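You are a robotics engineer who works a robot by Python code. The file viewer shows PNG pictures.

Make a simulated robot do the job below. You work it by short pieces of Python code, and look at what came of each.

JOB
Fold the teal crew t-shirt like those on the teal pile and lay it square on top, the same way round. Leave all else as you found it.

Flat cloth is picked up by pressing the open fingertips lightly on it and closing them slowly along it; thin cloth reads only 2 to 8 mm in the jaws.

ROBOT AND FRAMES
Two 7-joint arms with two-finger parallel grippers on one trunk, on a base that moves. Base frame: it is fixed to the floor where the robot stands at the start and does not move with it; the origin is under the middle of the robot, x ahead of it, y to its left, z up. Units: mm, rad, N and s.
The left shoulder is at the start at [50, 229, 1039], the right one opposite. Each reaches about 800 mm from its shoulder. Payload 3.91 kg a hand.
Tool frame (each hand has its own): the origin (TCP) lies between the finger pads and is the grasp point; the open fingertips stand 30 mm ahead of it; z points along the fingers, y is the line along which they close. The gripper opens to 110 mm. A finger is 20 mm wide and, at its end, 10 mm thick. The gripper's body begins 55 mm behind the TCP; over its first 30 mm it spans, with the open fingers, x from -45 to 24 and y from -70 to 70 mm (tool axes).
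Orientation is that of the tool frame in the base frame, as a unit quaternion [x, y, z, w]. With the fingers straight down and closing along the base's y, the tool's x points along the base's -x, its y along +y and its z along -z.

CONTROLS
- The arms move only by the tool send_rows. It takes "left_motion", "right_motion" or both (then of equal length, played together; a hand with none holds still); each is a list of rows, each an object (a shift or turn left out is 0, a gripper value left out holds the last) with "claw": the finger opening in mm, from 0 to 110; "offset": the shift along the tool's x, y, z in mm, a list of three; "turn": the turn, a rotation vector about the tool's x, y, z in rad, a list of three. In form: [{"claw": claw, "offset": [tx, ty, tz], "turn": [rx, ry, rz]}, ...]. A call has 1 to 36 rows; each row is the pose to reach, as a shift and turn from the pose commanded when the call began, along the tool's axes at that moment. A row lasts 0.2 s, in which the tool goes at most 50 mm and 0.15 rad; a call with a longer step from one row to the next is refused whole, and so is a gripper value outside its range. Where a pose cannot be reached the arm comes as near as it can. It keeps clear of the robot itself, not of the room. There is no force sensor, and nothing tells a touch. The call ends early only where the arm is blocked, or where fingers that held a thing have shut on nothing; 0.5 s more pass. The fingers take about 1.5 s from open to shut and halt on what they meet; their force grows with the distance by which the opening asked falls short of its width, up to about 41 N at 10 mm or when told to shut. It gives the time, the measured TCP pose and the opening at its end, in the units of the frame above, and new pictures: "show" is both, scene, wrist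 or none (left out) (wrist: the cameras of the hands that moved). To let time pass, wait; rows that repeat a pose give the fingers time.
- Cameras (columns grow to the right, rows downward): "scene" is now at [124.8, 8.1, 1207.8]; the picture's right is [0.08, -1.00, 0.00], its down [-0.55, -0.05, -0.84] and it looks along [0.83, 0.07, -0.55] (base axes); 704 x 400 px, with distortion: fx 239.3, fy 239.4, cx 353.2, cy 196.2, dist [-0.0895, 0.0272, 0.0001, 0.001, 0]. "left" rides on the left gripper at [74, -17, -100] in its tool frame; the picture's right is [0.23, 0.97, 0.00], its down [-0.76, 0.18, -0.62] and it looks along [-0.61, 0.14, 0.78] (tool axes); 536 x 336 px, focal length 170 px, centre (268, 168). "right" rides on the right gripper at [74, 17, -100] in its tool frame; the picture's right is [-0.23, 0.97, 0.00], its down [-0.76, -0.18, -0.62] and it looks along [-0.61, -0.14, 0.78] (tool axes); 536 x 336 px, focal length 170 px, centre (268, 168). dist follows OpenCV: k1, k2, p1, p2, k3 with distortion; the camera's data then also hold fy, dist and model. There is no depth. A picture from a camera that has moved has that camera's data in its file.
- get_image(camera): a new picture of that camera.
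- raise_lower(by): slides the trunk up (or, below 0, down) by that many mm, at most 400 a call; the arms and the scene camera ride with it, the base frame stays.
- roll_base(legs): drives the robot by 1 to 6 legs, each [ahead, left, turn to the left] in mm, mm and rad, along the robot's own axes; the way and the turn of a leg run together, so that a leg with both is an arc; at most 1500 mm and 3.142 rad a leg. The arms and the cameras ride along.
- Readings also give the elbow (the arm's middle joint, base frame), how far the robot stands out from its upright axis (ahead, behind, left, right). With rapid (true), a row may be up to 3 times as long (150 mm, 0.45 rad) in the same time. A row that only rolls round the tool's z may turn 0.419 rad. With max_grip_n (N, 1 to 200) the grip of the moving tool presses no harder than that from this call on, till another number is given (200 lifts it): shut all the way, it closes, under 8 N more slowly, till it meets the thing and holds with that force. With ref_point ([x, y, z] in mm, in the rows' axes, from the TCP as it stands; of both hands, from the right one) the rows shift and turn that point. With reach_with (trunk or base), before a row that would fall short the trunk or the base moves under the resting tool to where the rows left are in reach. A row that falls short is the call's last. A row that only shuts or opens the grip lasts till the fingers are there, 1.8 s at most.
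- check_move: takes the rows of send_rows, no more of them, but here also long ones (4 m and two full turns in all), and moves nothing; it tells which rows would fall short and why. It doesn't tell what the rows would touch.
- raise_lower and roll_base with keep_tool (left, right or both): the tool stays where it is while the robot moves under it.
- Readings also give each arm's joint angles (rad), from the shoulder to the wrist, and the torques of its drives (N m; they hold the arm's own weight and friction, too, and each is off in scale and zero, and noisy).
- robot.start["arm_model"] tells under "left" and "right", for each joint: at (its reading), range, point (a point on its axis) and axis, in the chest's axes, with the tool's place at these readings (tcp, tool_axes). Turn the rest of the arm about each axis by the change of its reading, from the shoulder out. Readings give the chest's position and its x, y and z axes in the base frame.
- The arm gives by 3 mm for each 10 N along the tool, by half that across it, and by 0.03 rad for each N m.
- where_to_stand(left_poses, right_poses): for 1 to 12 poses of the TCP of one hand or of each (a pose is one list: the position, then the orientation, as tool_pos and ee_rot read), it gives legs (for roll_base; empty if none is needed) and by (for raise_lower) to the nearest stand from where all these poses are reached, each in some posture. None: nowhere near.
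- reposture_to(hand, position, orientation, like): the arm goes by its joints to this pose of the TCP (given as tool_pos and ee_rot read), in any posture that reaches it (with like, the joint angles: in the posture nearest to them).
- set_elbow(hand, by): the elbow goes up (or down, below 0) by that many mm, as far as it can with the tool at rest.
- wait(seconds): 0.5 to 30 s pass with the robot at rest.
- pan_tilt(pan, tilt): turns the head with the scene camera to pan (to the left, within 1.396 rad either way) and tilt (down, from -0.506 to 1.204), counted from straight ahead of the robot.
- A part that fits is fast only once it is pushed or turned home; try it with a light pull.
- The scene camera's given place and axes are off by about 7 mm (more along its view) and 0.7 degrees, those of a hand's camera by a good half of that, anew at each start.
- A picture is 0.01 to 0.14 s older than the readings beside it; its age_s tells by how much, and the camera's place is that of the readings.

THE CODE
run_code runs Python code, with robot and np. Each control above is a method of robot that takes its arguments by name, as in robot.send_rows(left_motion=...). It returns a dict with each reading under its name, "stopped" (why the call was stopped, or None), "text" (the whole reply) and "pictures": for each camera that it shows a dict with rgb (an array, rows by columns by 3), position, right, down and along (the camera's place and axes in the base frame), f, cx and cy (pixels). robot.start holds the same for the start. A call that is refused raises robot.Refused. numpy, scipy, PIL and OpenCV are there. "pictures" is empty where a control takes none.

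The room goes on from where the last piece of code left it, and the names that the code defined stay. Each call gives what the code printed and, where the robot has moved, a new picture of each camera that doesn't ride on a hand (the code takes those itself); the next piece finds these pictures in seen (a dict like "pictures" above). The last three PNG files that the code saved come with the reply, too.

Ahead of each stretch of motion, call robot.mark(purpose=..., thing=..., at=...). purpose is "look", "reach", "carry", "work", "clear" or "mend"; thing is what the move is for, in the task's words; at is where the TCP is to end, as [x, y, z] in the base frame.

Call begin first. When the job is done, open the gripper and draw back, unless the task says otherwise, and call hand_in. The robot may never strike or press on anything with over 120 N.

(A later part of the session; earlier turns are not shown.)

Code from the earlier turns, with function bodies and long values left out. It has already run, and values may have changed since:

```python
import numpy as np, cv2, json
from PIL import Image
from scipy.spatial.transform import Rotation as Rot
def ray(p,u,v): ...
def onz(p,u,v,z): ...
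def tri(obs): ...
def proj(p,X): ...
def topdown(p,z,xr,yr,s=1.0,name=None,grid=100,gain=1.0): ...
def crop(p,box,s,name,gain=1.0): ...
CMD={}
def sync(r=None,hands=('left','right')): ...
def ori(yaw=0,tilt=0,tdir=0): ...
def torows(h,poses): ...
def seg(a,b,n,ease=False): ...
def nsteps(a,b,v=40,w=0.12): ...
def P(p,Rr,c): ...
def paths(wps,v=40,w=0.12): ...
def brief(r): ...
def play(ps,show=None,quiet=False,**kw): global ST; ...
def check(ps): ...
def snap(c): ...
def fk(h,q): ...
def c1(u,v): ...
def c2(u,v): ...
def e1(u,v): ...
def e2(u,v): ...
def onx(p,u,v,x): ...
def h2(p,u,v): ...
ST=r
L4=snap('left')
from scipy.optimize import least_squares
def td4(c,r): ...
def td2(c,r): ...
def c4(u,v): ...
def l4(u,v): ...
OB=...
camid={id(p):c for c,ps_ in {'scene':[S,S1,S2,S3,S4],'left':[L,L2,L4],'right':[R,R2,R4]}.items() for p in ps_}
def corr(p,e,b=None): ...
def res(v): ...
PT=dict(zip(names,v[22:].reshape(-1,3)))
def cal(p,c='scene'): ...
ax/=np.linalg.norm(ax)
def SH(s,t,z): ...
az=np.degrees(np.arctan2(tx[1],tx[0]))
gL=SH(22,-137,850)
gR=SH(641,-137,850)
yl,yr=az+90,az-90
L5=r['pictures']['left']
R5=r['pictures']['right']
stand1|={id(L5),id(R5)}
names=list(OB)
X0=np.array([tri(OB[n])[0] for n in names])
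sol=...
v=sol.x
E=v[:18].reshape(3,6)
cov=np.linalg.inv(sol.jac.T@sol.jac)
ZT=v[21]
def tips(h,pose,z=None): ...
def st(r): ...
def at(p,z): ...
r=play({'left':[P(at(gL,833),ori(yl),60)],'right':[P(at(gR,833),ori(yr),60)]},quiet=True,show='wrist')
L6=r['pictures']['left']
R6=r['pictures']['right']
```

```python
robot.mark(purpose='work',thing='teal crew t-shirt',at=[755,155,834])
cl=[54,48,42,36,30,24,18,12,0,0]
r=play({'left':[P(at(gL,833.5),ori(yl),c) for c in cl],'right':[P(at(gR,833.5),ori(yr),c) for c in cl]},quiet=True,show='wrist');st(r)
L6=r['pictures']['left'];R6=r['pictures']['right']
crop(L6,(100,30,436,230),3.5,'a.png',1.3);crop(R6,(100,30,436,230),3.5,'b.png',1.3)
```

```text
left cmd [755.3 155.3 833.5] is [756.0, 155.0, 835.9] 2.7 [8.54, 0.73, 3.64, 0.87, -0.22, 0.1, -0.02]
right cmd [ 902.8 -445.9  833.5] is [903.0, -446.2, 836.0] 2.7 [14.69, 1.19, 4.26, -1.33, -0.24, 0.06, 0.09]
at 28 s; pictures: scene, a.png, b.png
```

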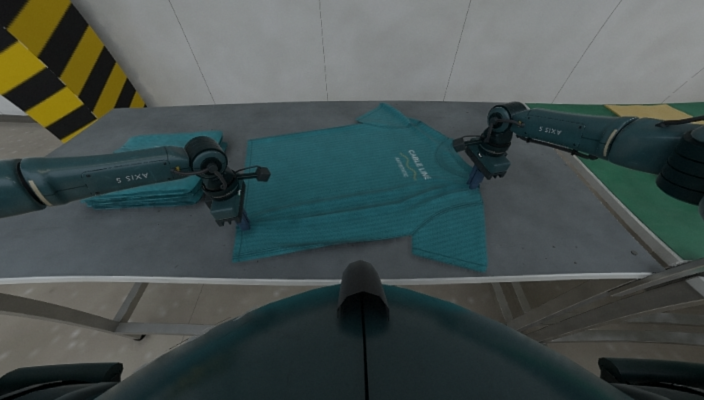

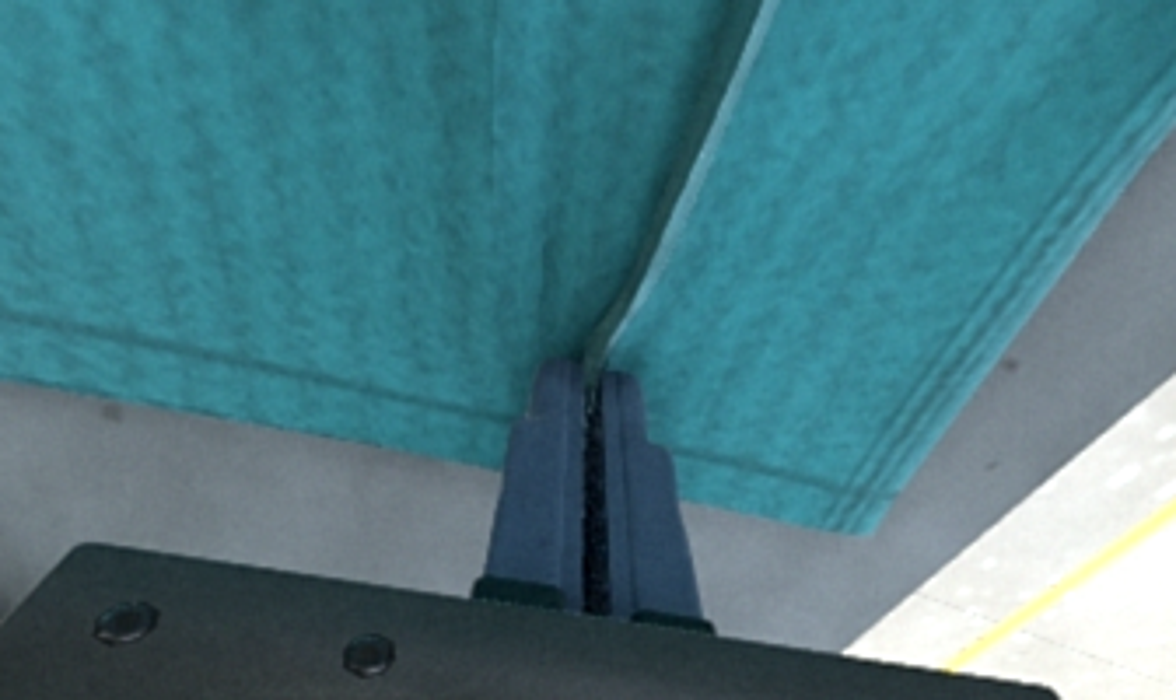

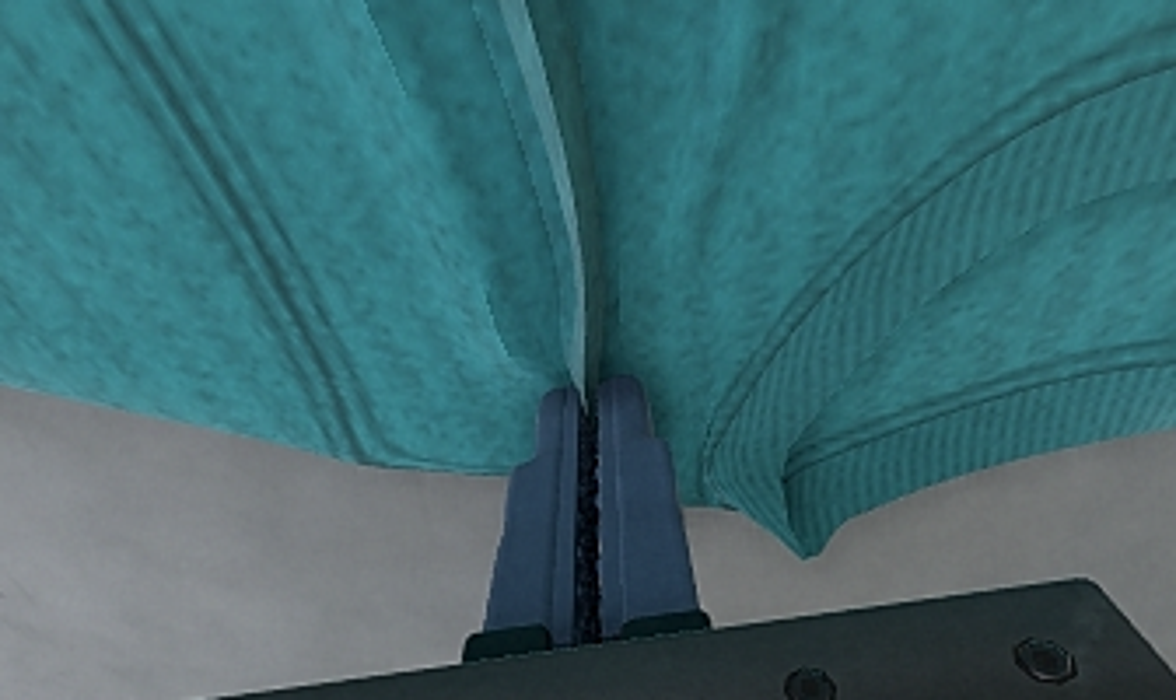

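```python
a=topdown(cal(L5,'left'),806,(620,920),(0,220),3,grid=50,gain=1.3);b=topdown(cal(L6,'left'),806,(620,920),(0,220),3,grid=50,gain=1.3)
Image.fromarray(np.hstack([a,b])).save('a.png')
a=topdown(cal(R5,'right'),806,(700,1150),(-520,-300),2.5,grid=50,gain=1.3);b=topdown(cal(R6,'right'),806,(700,1150),(-520,-300),2.5,grid=50,gain=1.3)
Image.fromarray(np.hstack([a,b])).save('b.png')
S5=snap('scene')
im=topdown(cal(S5),806,(600,1420),(-520,320),1.4,'td.png',gain=1.5)
```

```text
at 28 s; pictures: a.png, b.png, td.png
```

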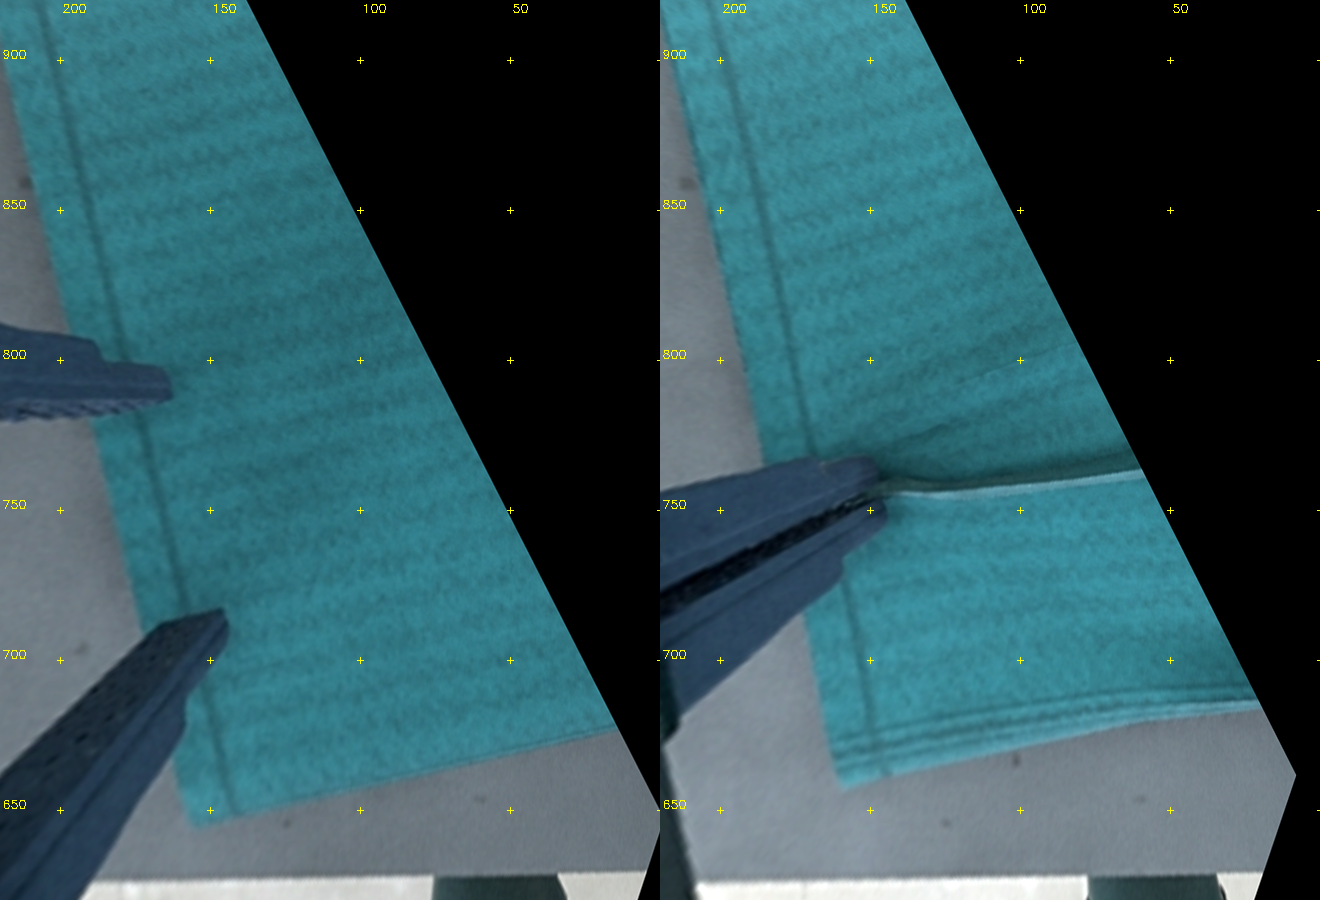

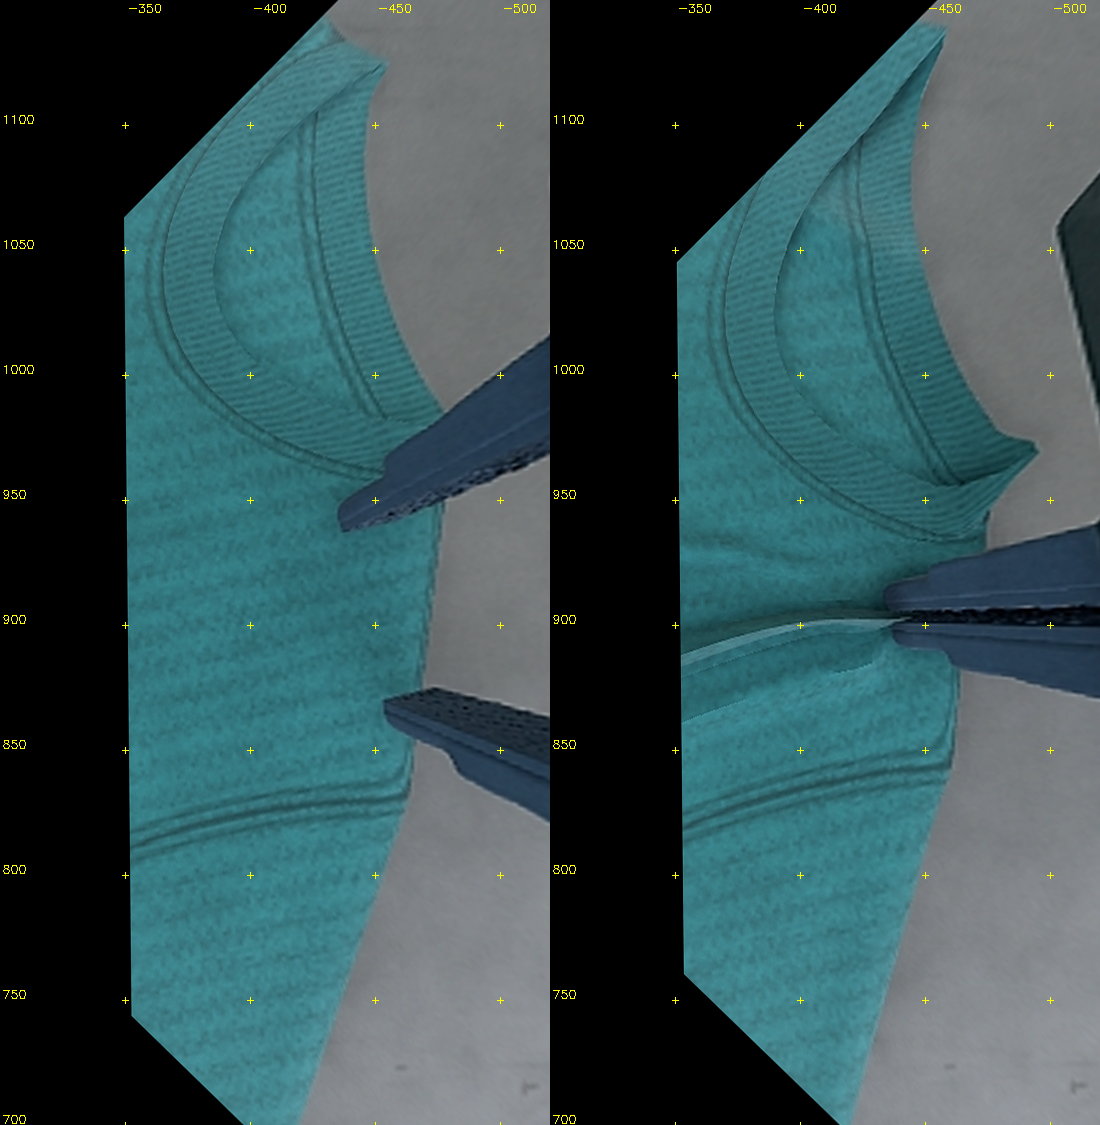

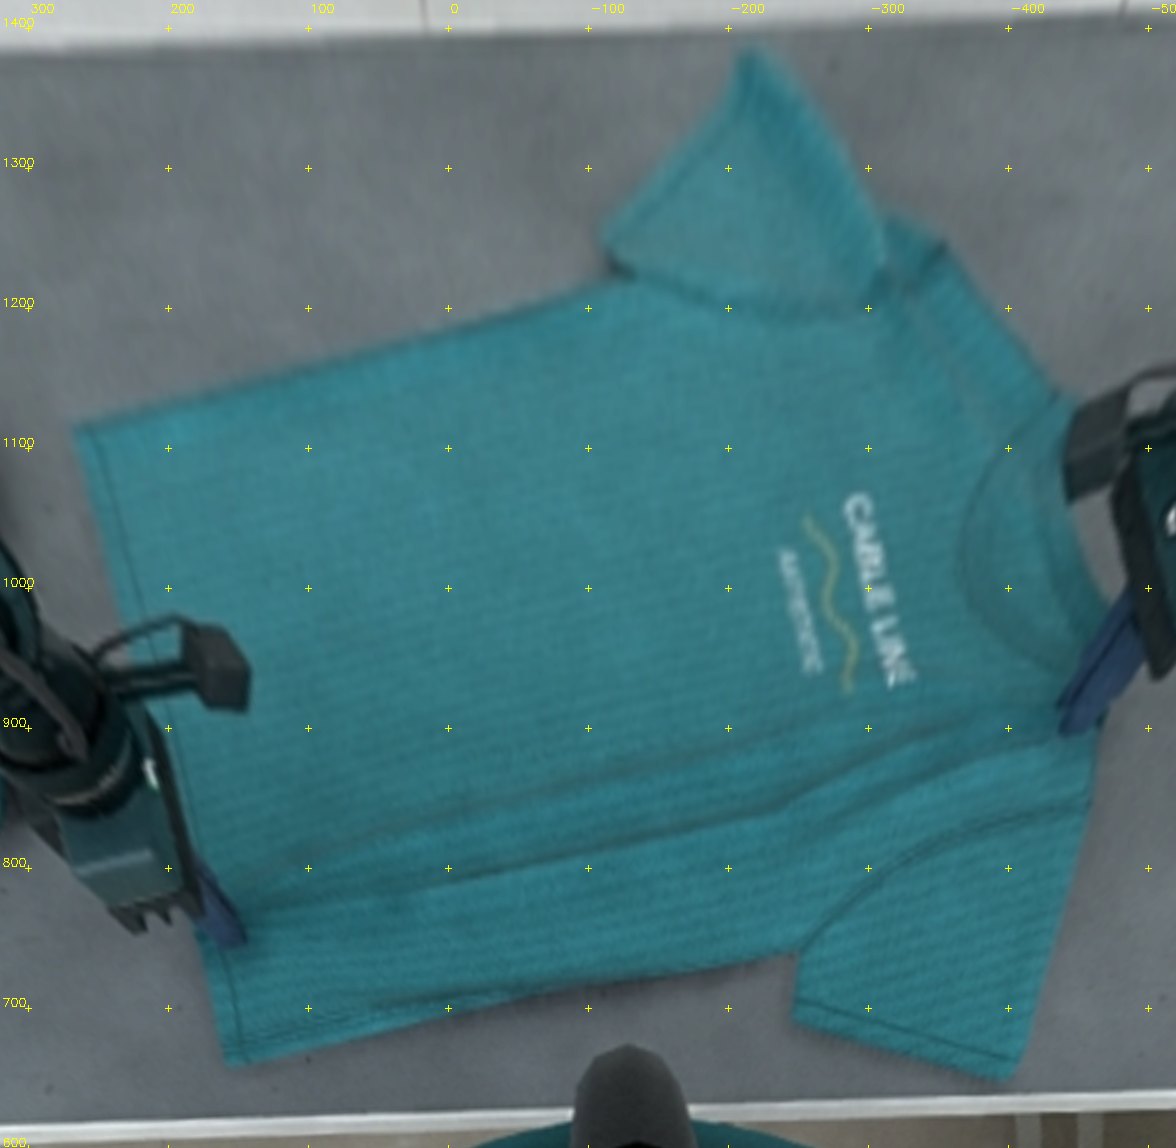

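```python
robot.mark(purpose='mend',thing='teal crew t-shirt',at=[755,165,836])
azs=np.degrees(np.arctan2(ax[1],ax[0]))
# hem edge as the left camera saw it
e0=np.array([757.,181.5,0]);print('edge check',onz(cal(L5,'left'),530/2,318/2,806))
def HP(sc,z): return at(e0+ax*sc,z)
Rt=ori(az,3.5,azs)
rows=[P(at(gL,834),ori(yl),c) for c in(14,26,38,50,58)]
rows+=seg(rows[-1],P(at(gL,850),ori(yl),58),1)
rows+=seg(rows[-1],P(HP(8,852),Rt,42),11)
rows+=seg(rows[-1],P(HP(8,841),Rt,42),2)
r=play({'left':rows},quiet=True,show='wrist');st(r)
L7=r['pictures']['left']
crop(L7,(0,0,536,336),2.5,'a.png',1.3)
topdown(cal(L7,'left'),806,(640,900),(50,300),3,'b.png',grid=50,gain=1.3);
```

```text
edge check [742.86948025 181.23502606 806.        ]
left cmd [758.9 173.7 841. ] is [758.3, 173.7, 840.9] 43.7 [9.63, 0.69, 5.15, 1.1, -0.17, -0.2, 0.0]
right cmd [ 902.8 -445.9  833.5] is [903.1, -446.1, 836.1] 2.7 [13.59, 0.27, 4.43, -0.84, -0.19, -0.02, 0.04]
at 38 s; pictures: scene, a.png, b.png
```

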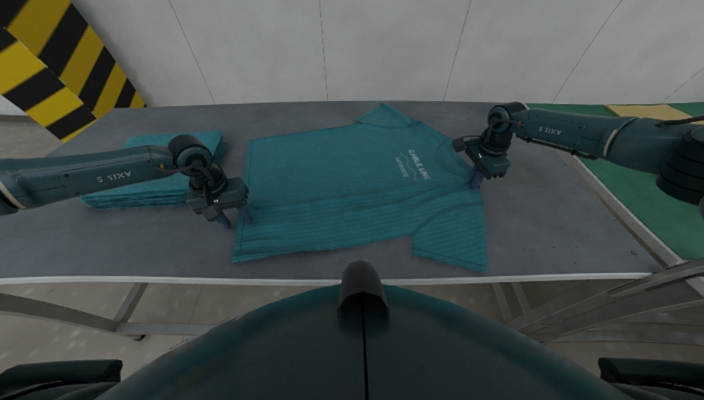

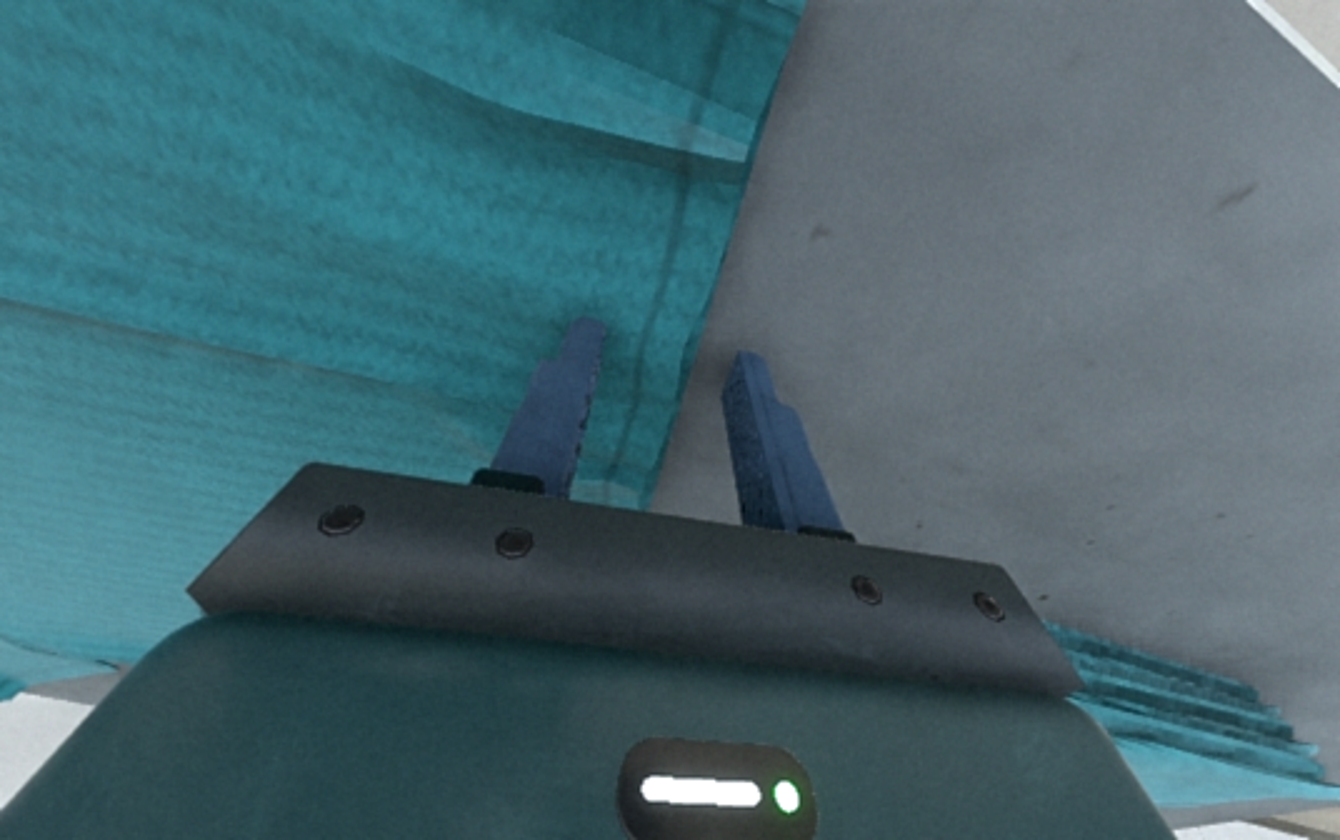

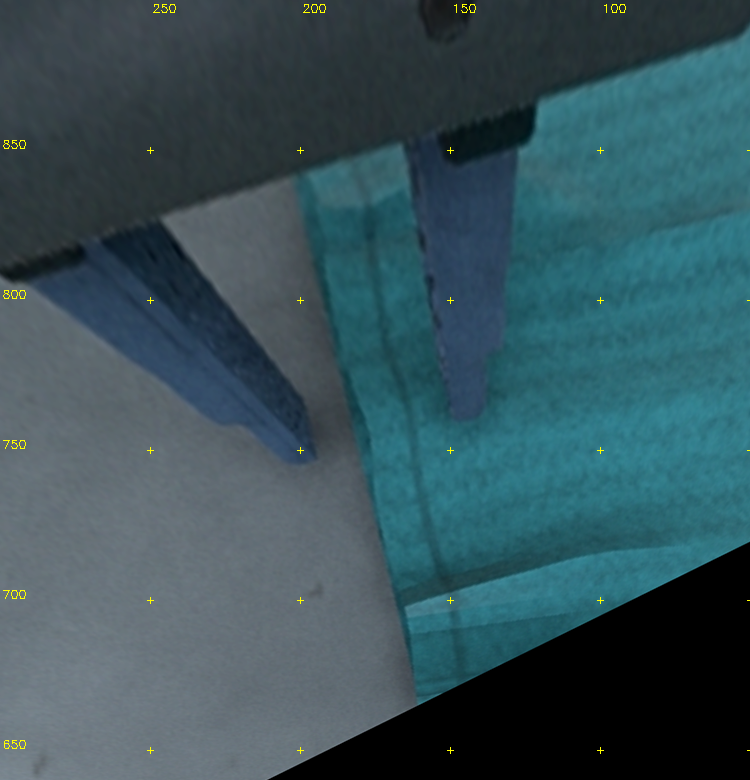

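```python
r=play({'left':[P(HP(8,836),Rt,42),P(HP(8,832.5),Rt,42)]},quiet=True);st(r)
rows=[P(HP(8+(42-c)*0.42,832.5),Rt,c) for c in(38,34,30,26,22,18,14)]
r=play({'left':rows},quiet=True,show='wrist');st(r)
L8=r['pictures']['left']
crop(L8,(190,70,350,210),7,'a.png',1.4)
```

```text
left cmd [758.9 173.7 832.5] is [758.7, 173.9, 835.0] 43.3 [8.7, 0.55, 4.22, 1.07, -0.16, -0.35, -0.04]
right cmd [ 902.8 -445.9  833.5] is [903.1, -446.2, 836.1] 2.7 [13.67, 0.62, 4.24, -0.98, -0.22, 0.05, 0.11]
left cmd [761.7 162.3 832.5] is [761.6, 163.1, 835.2] 13.7 [8.03, -1.24, 3.82, 1.62, 0.38, -0.5, -0.03]
right cmd [ 902.8 -445.9  833.5] is [903.0, -446.2, 836.1] 2.7 [13.77, 0.66, 4.14, -1.08, -0.09, 0.12, 0.09]
at 40 s; pictures: scene, a.png
```

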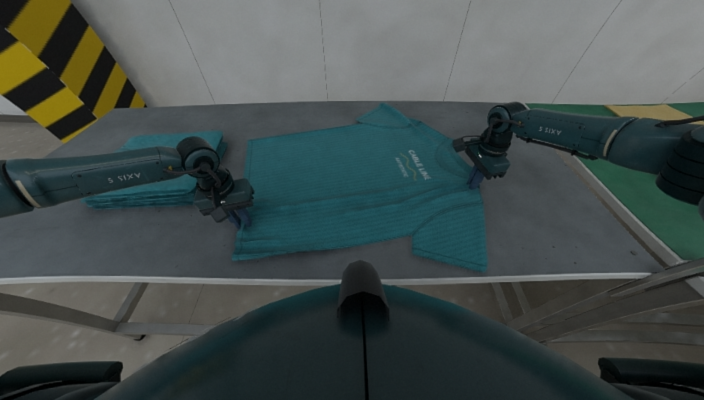

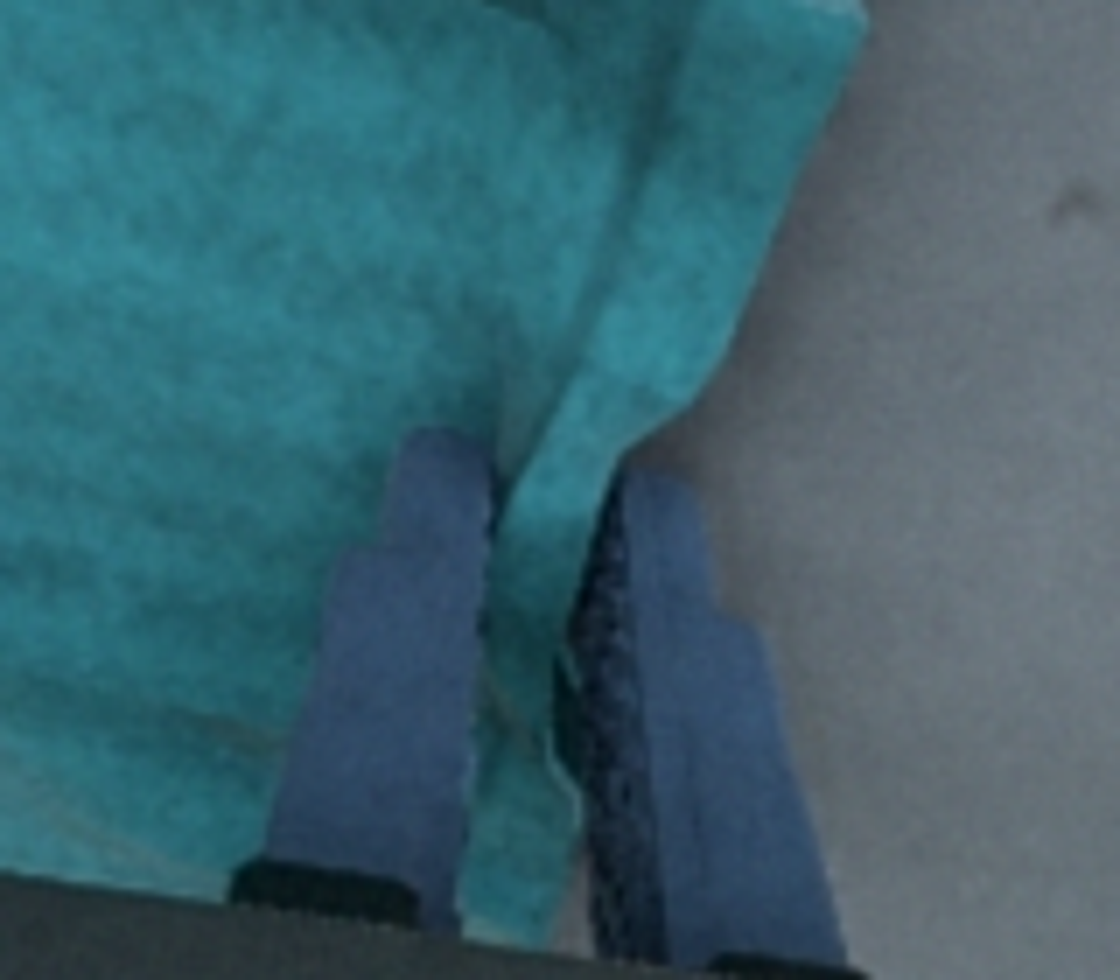

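```python
r=play({'left':[P(HP(21,832.5),Rt,7),P(HP(22,832.5),Rt,0),P(HP(22,833),Rt,0)]},quiet=True,show='wrist');st(r)
L8=r['pictures']['left']
crop(L8,(190,70,350,210),7,'a.png',1.4)
print(np.linalg.norm(CMD['left'][0]-CMD['right'][0]))
```

```text
left cmd [762.2 160.1 833. ] is [762.4, 160.3, 835.4] 4.3 [8.89, -1.45, 4.2, 1.11, 0.23, -0.37, 0.05]
right cmd [ 902.8 -445.9  833.5] is [903.1, -446.1, 836.1] 2.7 [14.36, 1.16, 4.65, -0.64, -0.23, 0.15, 0.08]
622.0982300848497
at 46 s; pictures: scene, a.png
```

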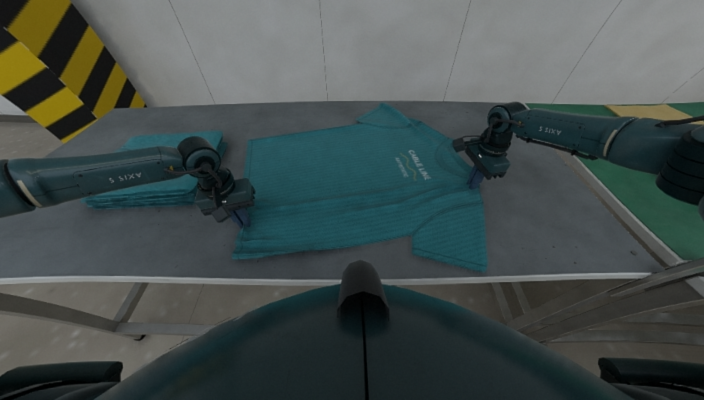

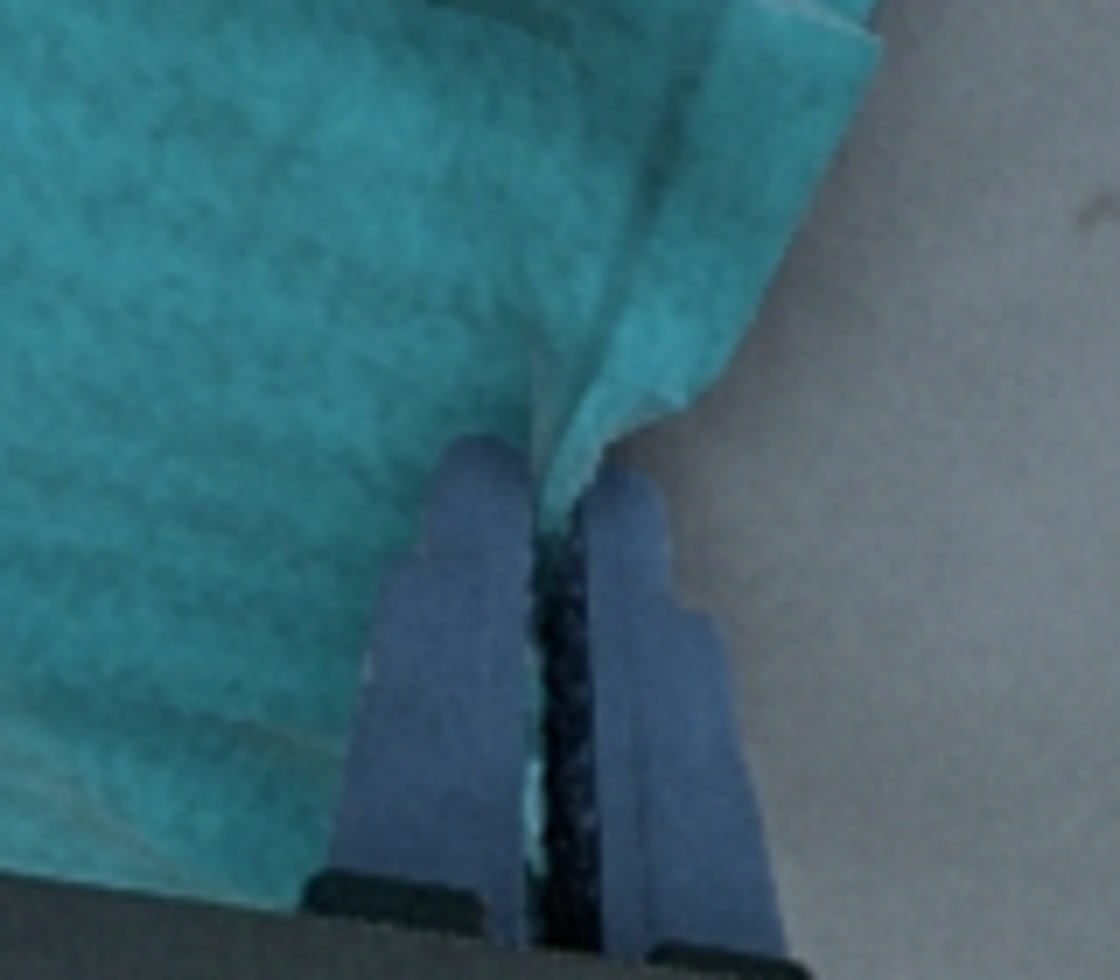

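```python
def TP(tip,Rr,c): 
    return P(np.array(tip,float)-Rr.apply([0,0,28]),Rr,c)
def tipof(h): return CMD[h][0]+CMD[h][1].apply([0,0,28])
D=620
def pair(cx,cy,z,a,tl,D=620,c=0,tr=None):
    u=np.array([-np.sin(np.radians(a)),np.cos(np.radians(a)),0]);m=np.array([cx,cy,z],float)
    Rl=Rot.from_rotvec(np.radians(tl)*-u)*ori(a,3.5,a-90)
    return TP(m+u*D/2,Rl,c),TP(m-u*D/2,ori(a-90,tl if tr is None else tr,a),c)
def both(lst): return {'left':[a for a,b in lst],'right':[b for a,b in lst]}
m=(tipof('left')+tipof('right'))/2;d=tipof('left')-tipof('right');print(m,np.linalg.norm(d),np.degrees(np.arctan2(d[1],d[0]))-90)
robot.mark(purpose='work',thing='teal crew t-shirt',at=[725,170,1180])
W=both([pair(830,-143,850,13,0),pair(805,-142,930,10,5),pair(770,-140,1020,6,15)])
print(W['left'][0][0],W['right'][0][0])
r=play(paths(W,v=25),quiet=True,show='wrist');st(r)
crop(r['pictures']['left'],(0,0,536,336),2,'a.png',1.3);crop(r['pictures']['right'],(0,0,536,336),2,'b.png',1.3)
crop(snap('scene'),(100,50,604,350),2.8,'c.png',1.5)
```

```text
[ 832.71308599 -143.70463268  805.27611282] 620.3889705749433 13.054007392972835
[759.88065102 160.72026843 877.94777436] [ 899.73482685 -445.05472008  878.        ]
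left cmd [ 730.2  169.2 1047. ] is [730.3, 169.1, 1047.0] 4.3 [8.29, -2.74, 5.09, -0.45, -0.16, -0.04, 0.03]
right cmd [ 795.2 -449.1 1047. ] is [795.5, -449.4, 1047.1] 2.7 [10.55, -2.42, 7.13, -0.83, -0.41, -0.17, 0.1]
at 49 s; pictures: scene, a.png, b.png, c.png
```

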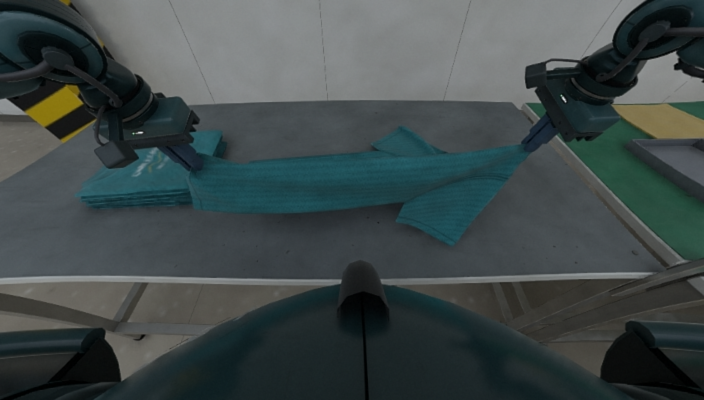

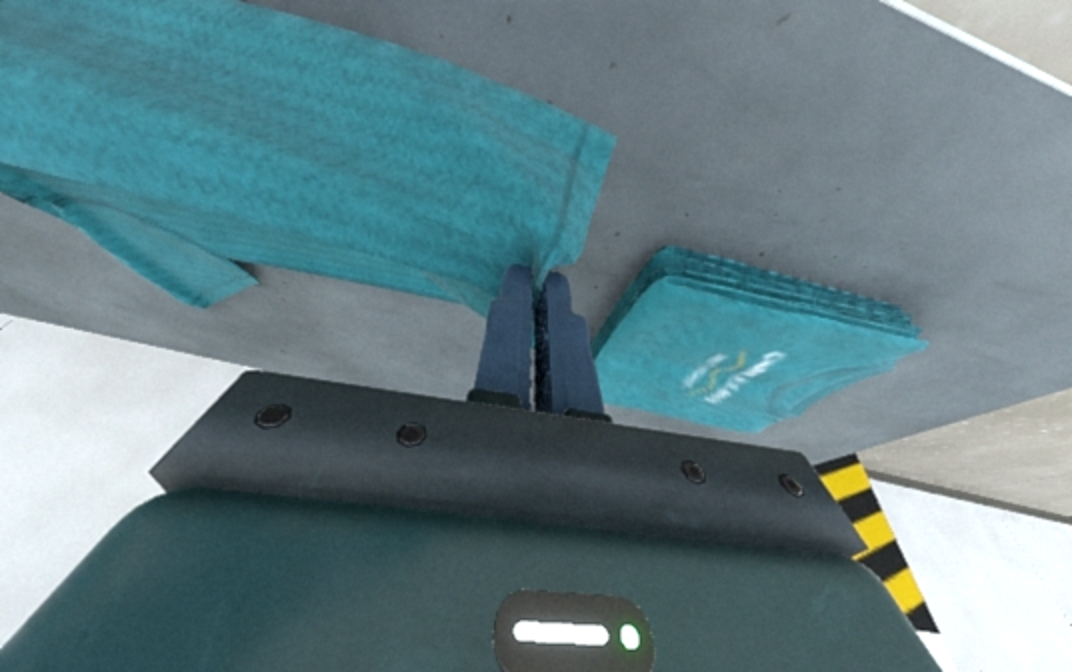

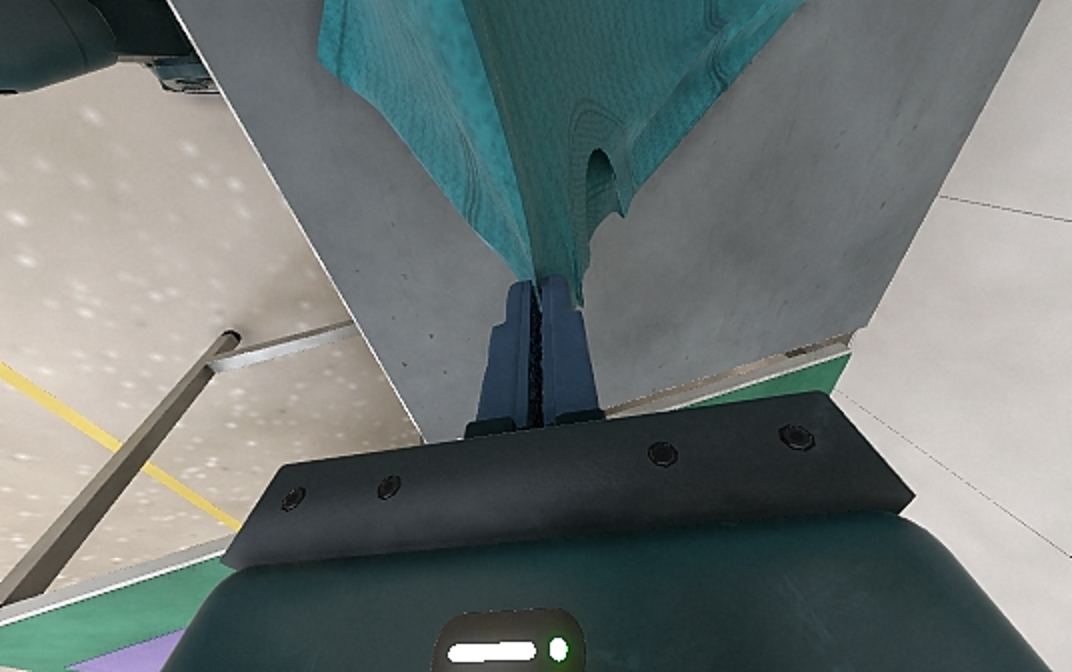

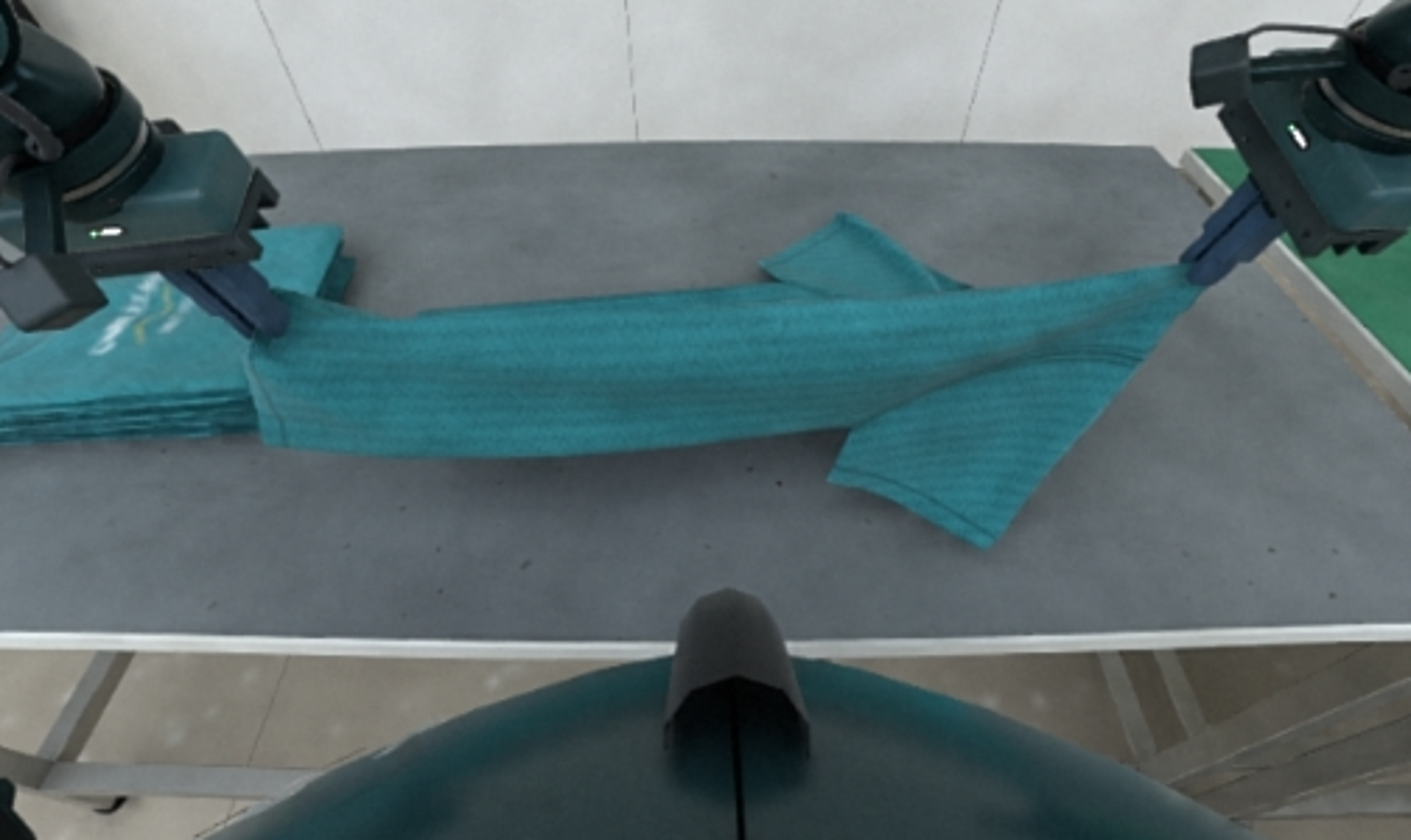

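```python
W=both([pair(748,-138,1110,3,32,623),pair(740,-138,1200,2.2,48,624)])
ps=paths(W,v=28);c=check(ps)
if 'every row' in c['text']:
    r=play(ps,quiet=True);st(r)
    r=robot.roll_base(legs=[[-290,0,0]]);ST=r;sync(r);brief(r)
    crop(snap('left'),(0,0,536,336),2,'a.png',1.3);crop(snap('right'),(0,0,536,336),2,'b.png',1.3)
```

```text
every row is in reach
left cmd [ 707.2  174.7 1218.7] is [707.1, 174.6, 1218.4] 4.3 [5.02, -4.03, 4.01, -2.17, -0.84, -0.57, 0.06]
right cmd [ 731.2 -450.6 1218.7] is [731.8, -450.3, 1219.2] 2.7 [5.67, -5.74, 5.42, -2.48, -0.71, -0.41, 0.03]
stopped None
time_s 53.5
left_tool_pos [421.9, 164.5, 1218.5]
left_ee_rot [-0.003, 0.913, -0.024, 0.408]
left_opening 4.3
left_joint angles [2.194, 1.358, -1.365, 2.274, -1.573, 1.55, -2.224]
left_elbow [147.2, 393.1, 1192.1]
right_tool_pos [443.9, -460.7, 1219.0]
right_ee_rot [0.635, 0.657, 0.291, 0.283]
right_opening 2.7
right_joint angles [2.321, 1.431, -1.513, 2.224, -1.597, 1.553, -0.787]
right_elbow [153.8, -668.1, 1182.8]
robot x, y, heading [41.9, -139.1, 0.025]
chest position [44.2, -137.5, 1139.0]
stands out [420.0, 300.0, 590.0, 600.0]
at 54 s; pictures: scene, a.png, b.png
```

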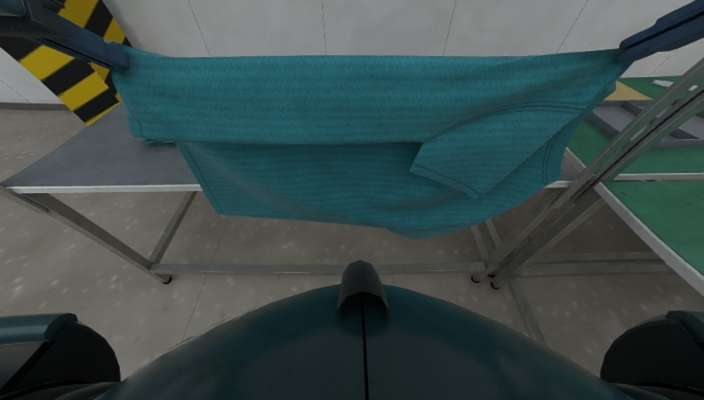

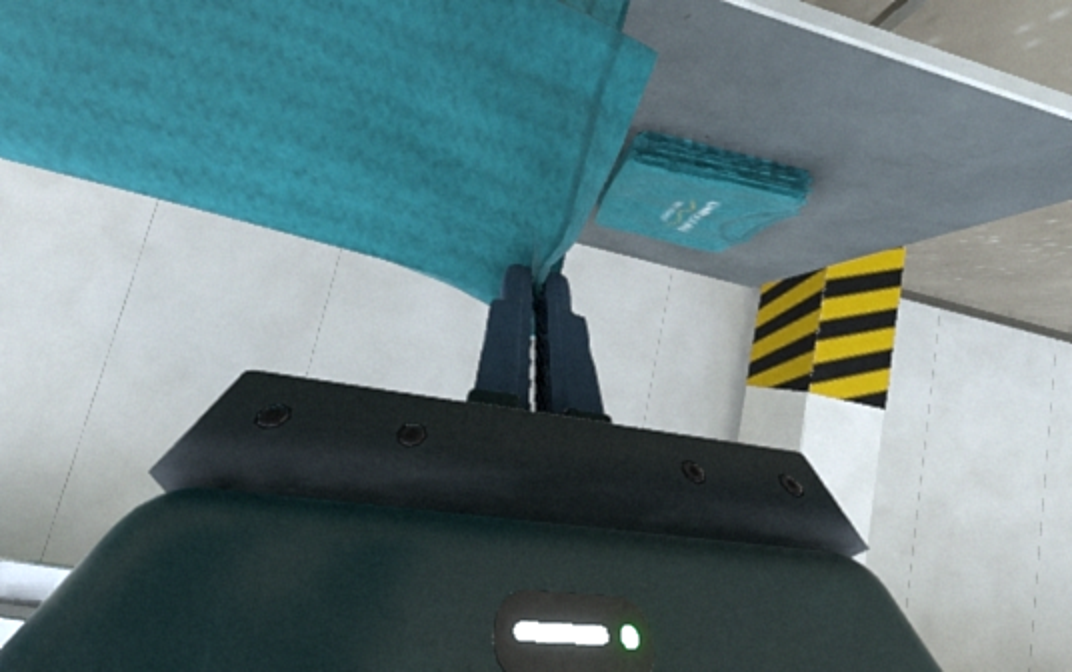

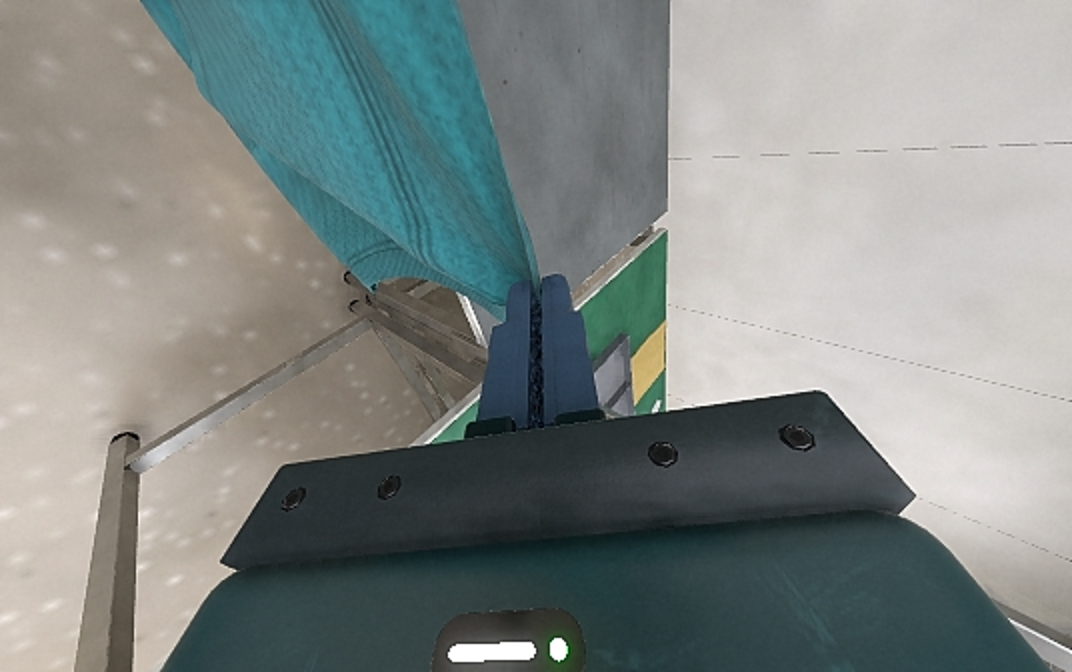

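```python
S6=snap('scene');crop(S6,(160,110,620,280),3,'a.png',1.7)
for uv in [(410,238),(218,214),(385,228),(480,198),(560,182)]: print(uv,onx(cal(S6),*uv,452))
```

```text
(410, 238) [ 452.         -259.3331284   793.59606765]
(218, 214) [452.         178.33076737 878.27722132]
(385, 228) [ 452.        -194.7055754  835.7743405]
(480, 198) [ 452.         -371.31500982  943.93845587]
(560, 182) [ 452.         -506.42499295  992.09165971]
at 58 s; pictures: a.png
```

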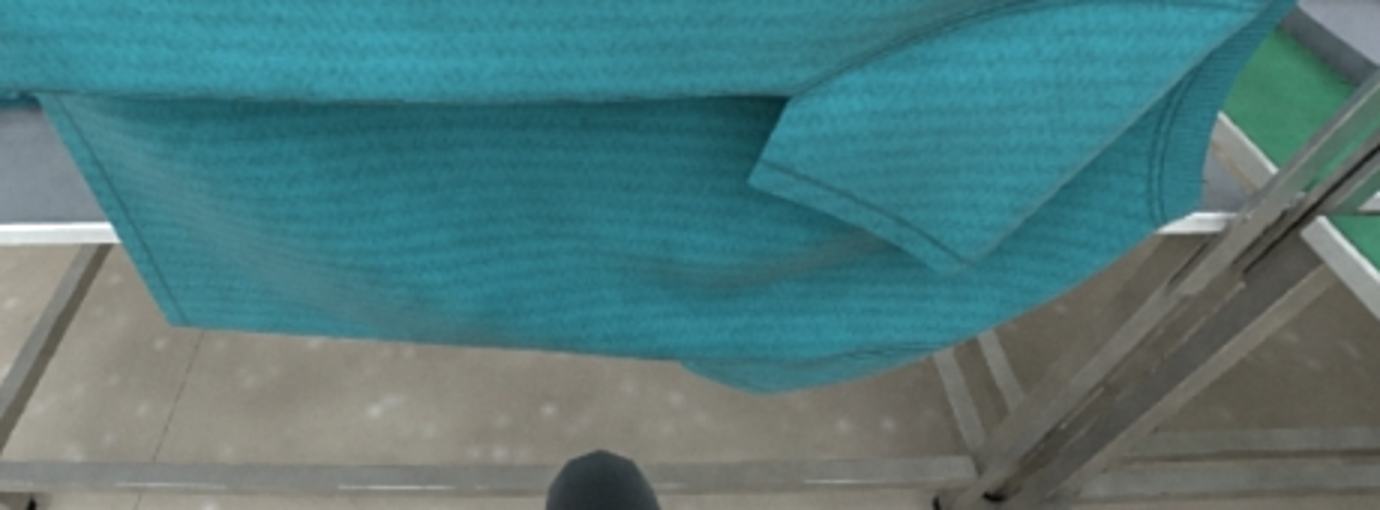

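```python
m=(tipof('left')+tipof('right'))/2;print(m)
W=both([pair(465,m[1],1050,2.2,35,624),pair(500,m[1],930,2.2,25,624)])
ps=paths(W,v=32);c=check(ps)
if 'every row' in c['text']:
    r=play(ps,quiet=True);st(r)
    S6=snap('scene');crop(S6,(130,130,620,330),2.8,'c.png',1.7)
    crop(snap('left'),(0,0,536,336),2,'a.png',1.3);crop(snap('right'),(0,0,536,336),2,'b.png',1.3)
```

```text
[ 453.70942954 -148.35729574 1200.03943434]
every row is in reach
left cmd [476.2 164.7 955.3] is [475.5, 164.8, 954.7] 4.3 [7.52, -0.84, 5.48, 0.48, -0.44, -0.23, -0.03]
right cmd [ 500.2 -460.6  955.4] is [500.6, -460.5, 956.0] 2.7 [9.6, -2.45, 7.07, -0.57, -0.42, -0.09, 0.05]
at 61 s; pictures: scene, c.png, a.png, b.png
```

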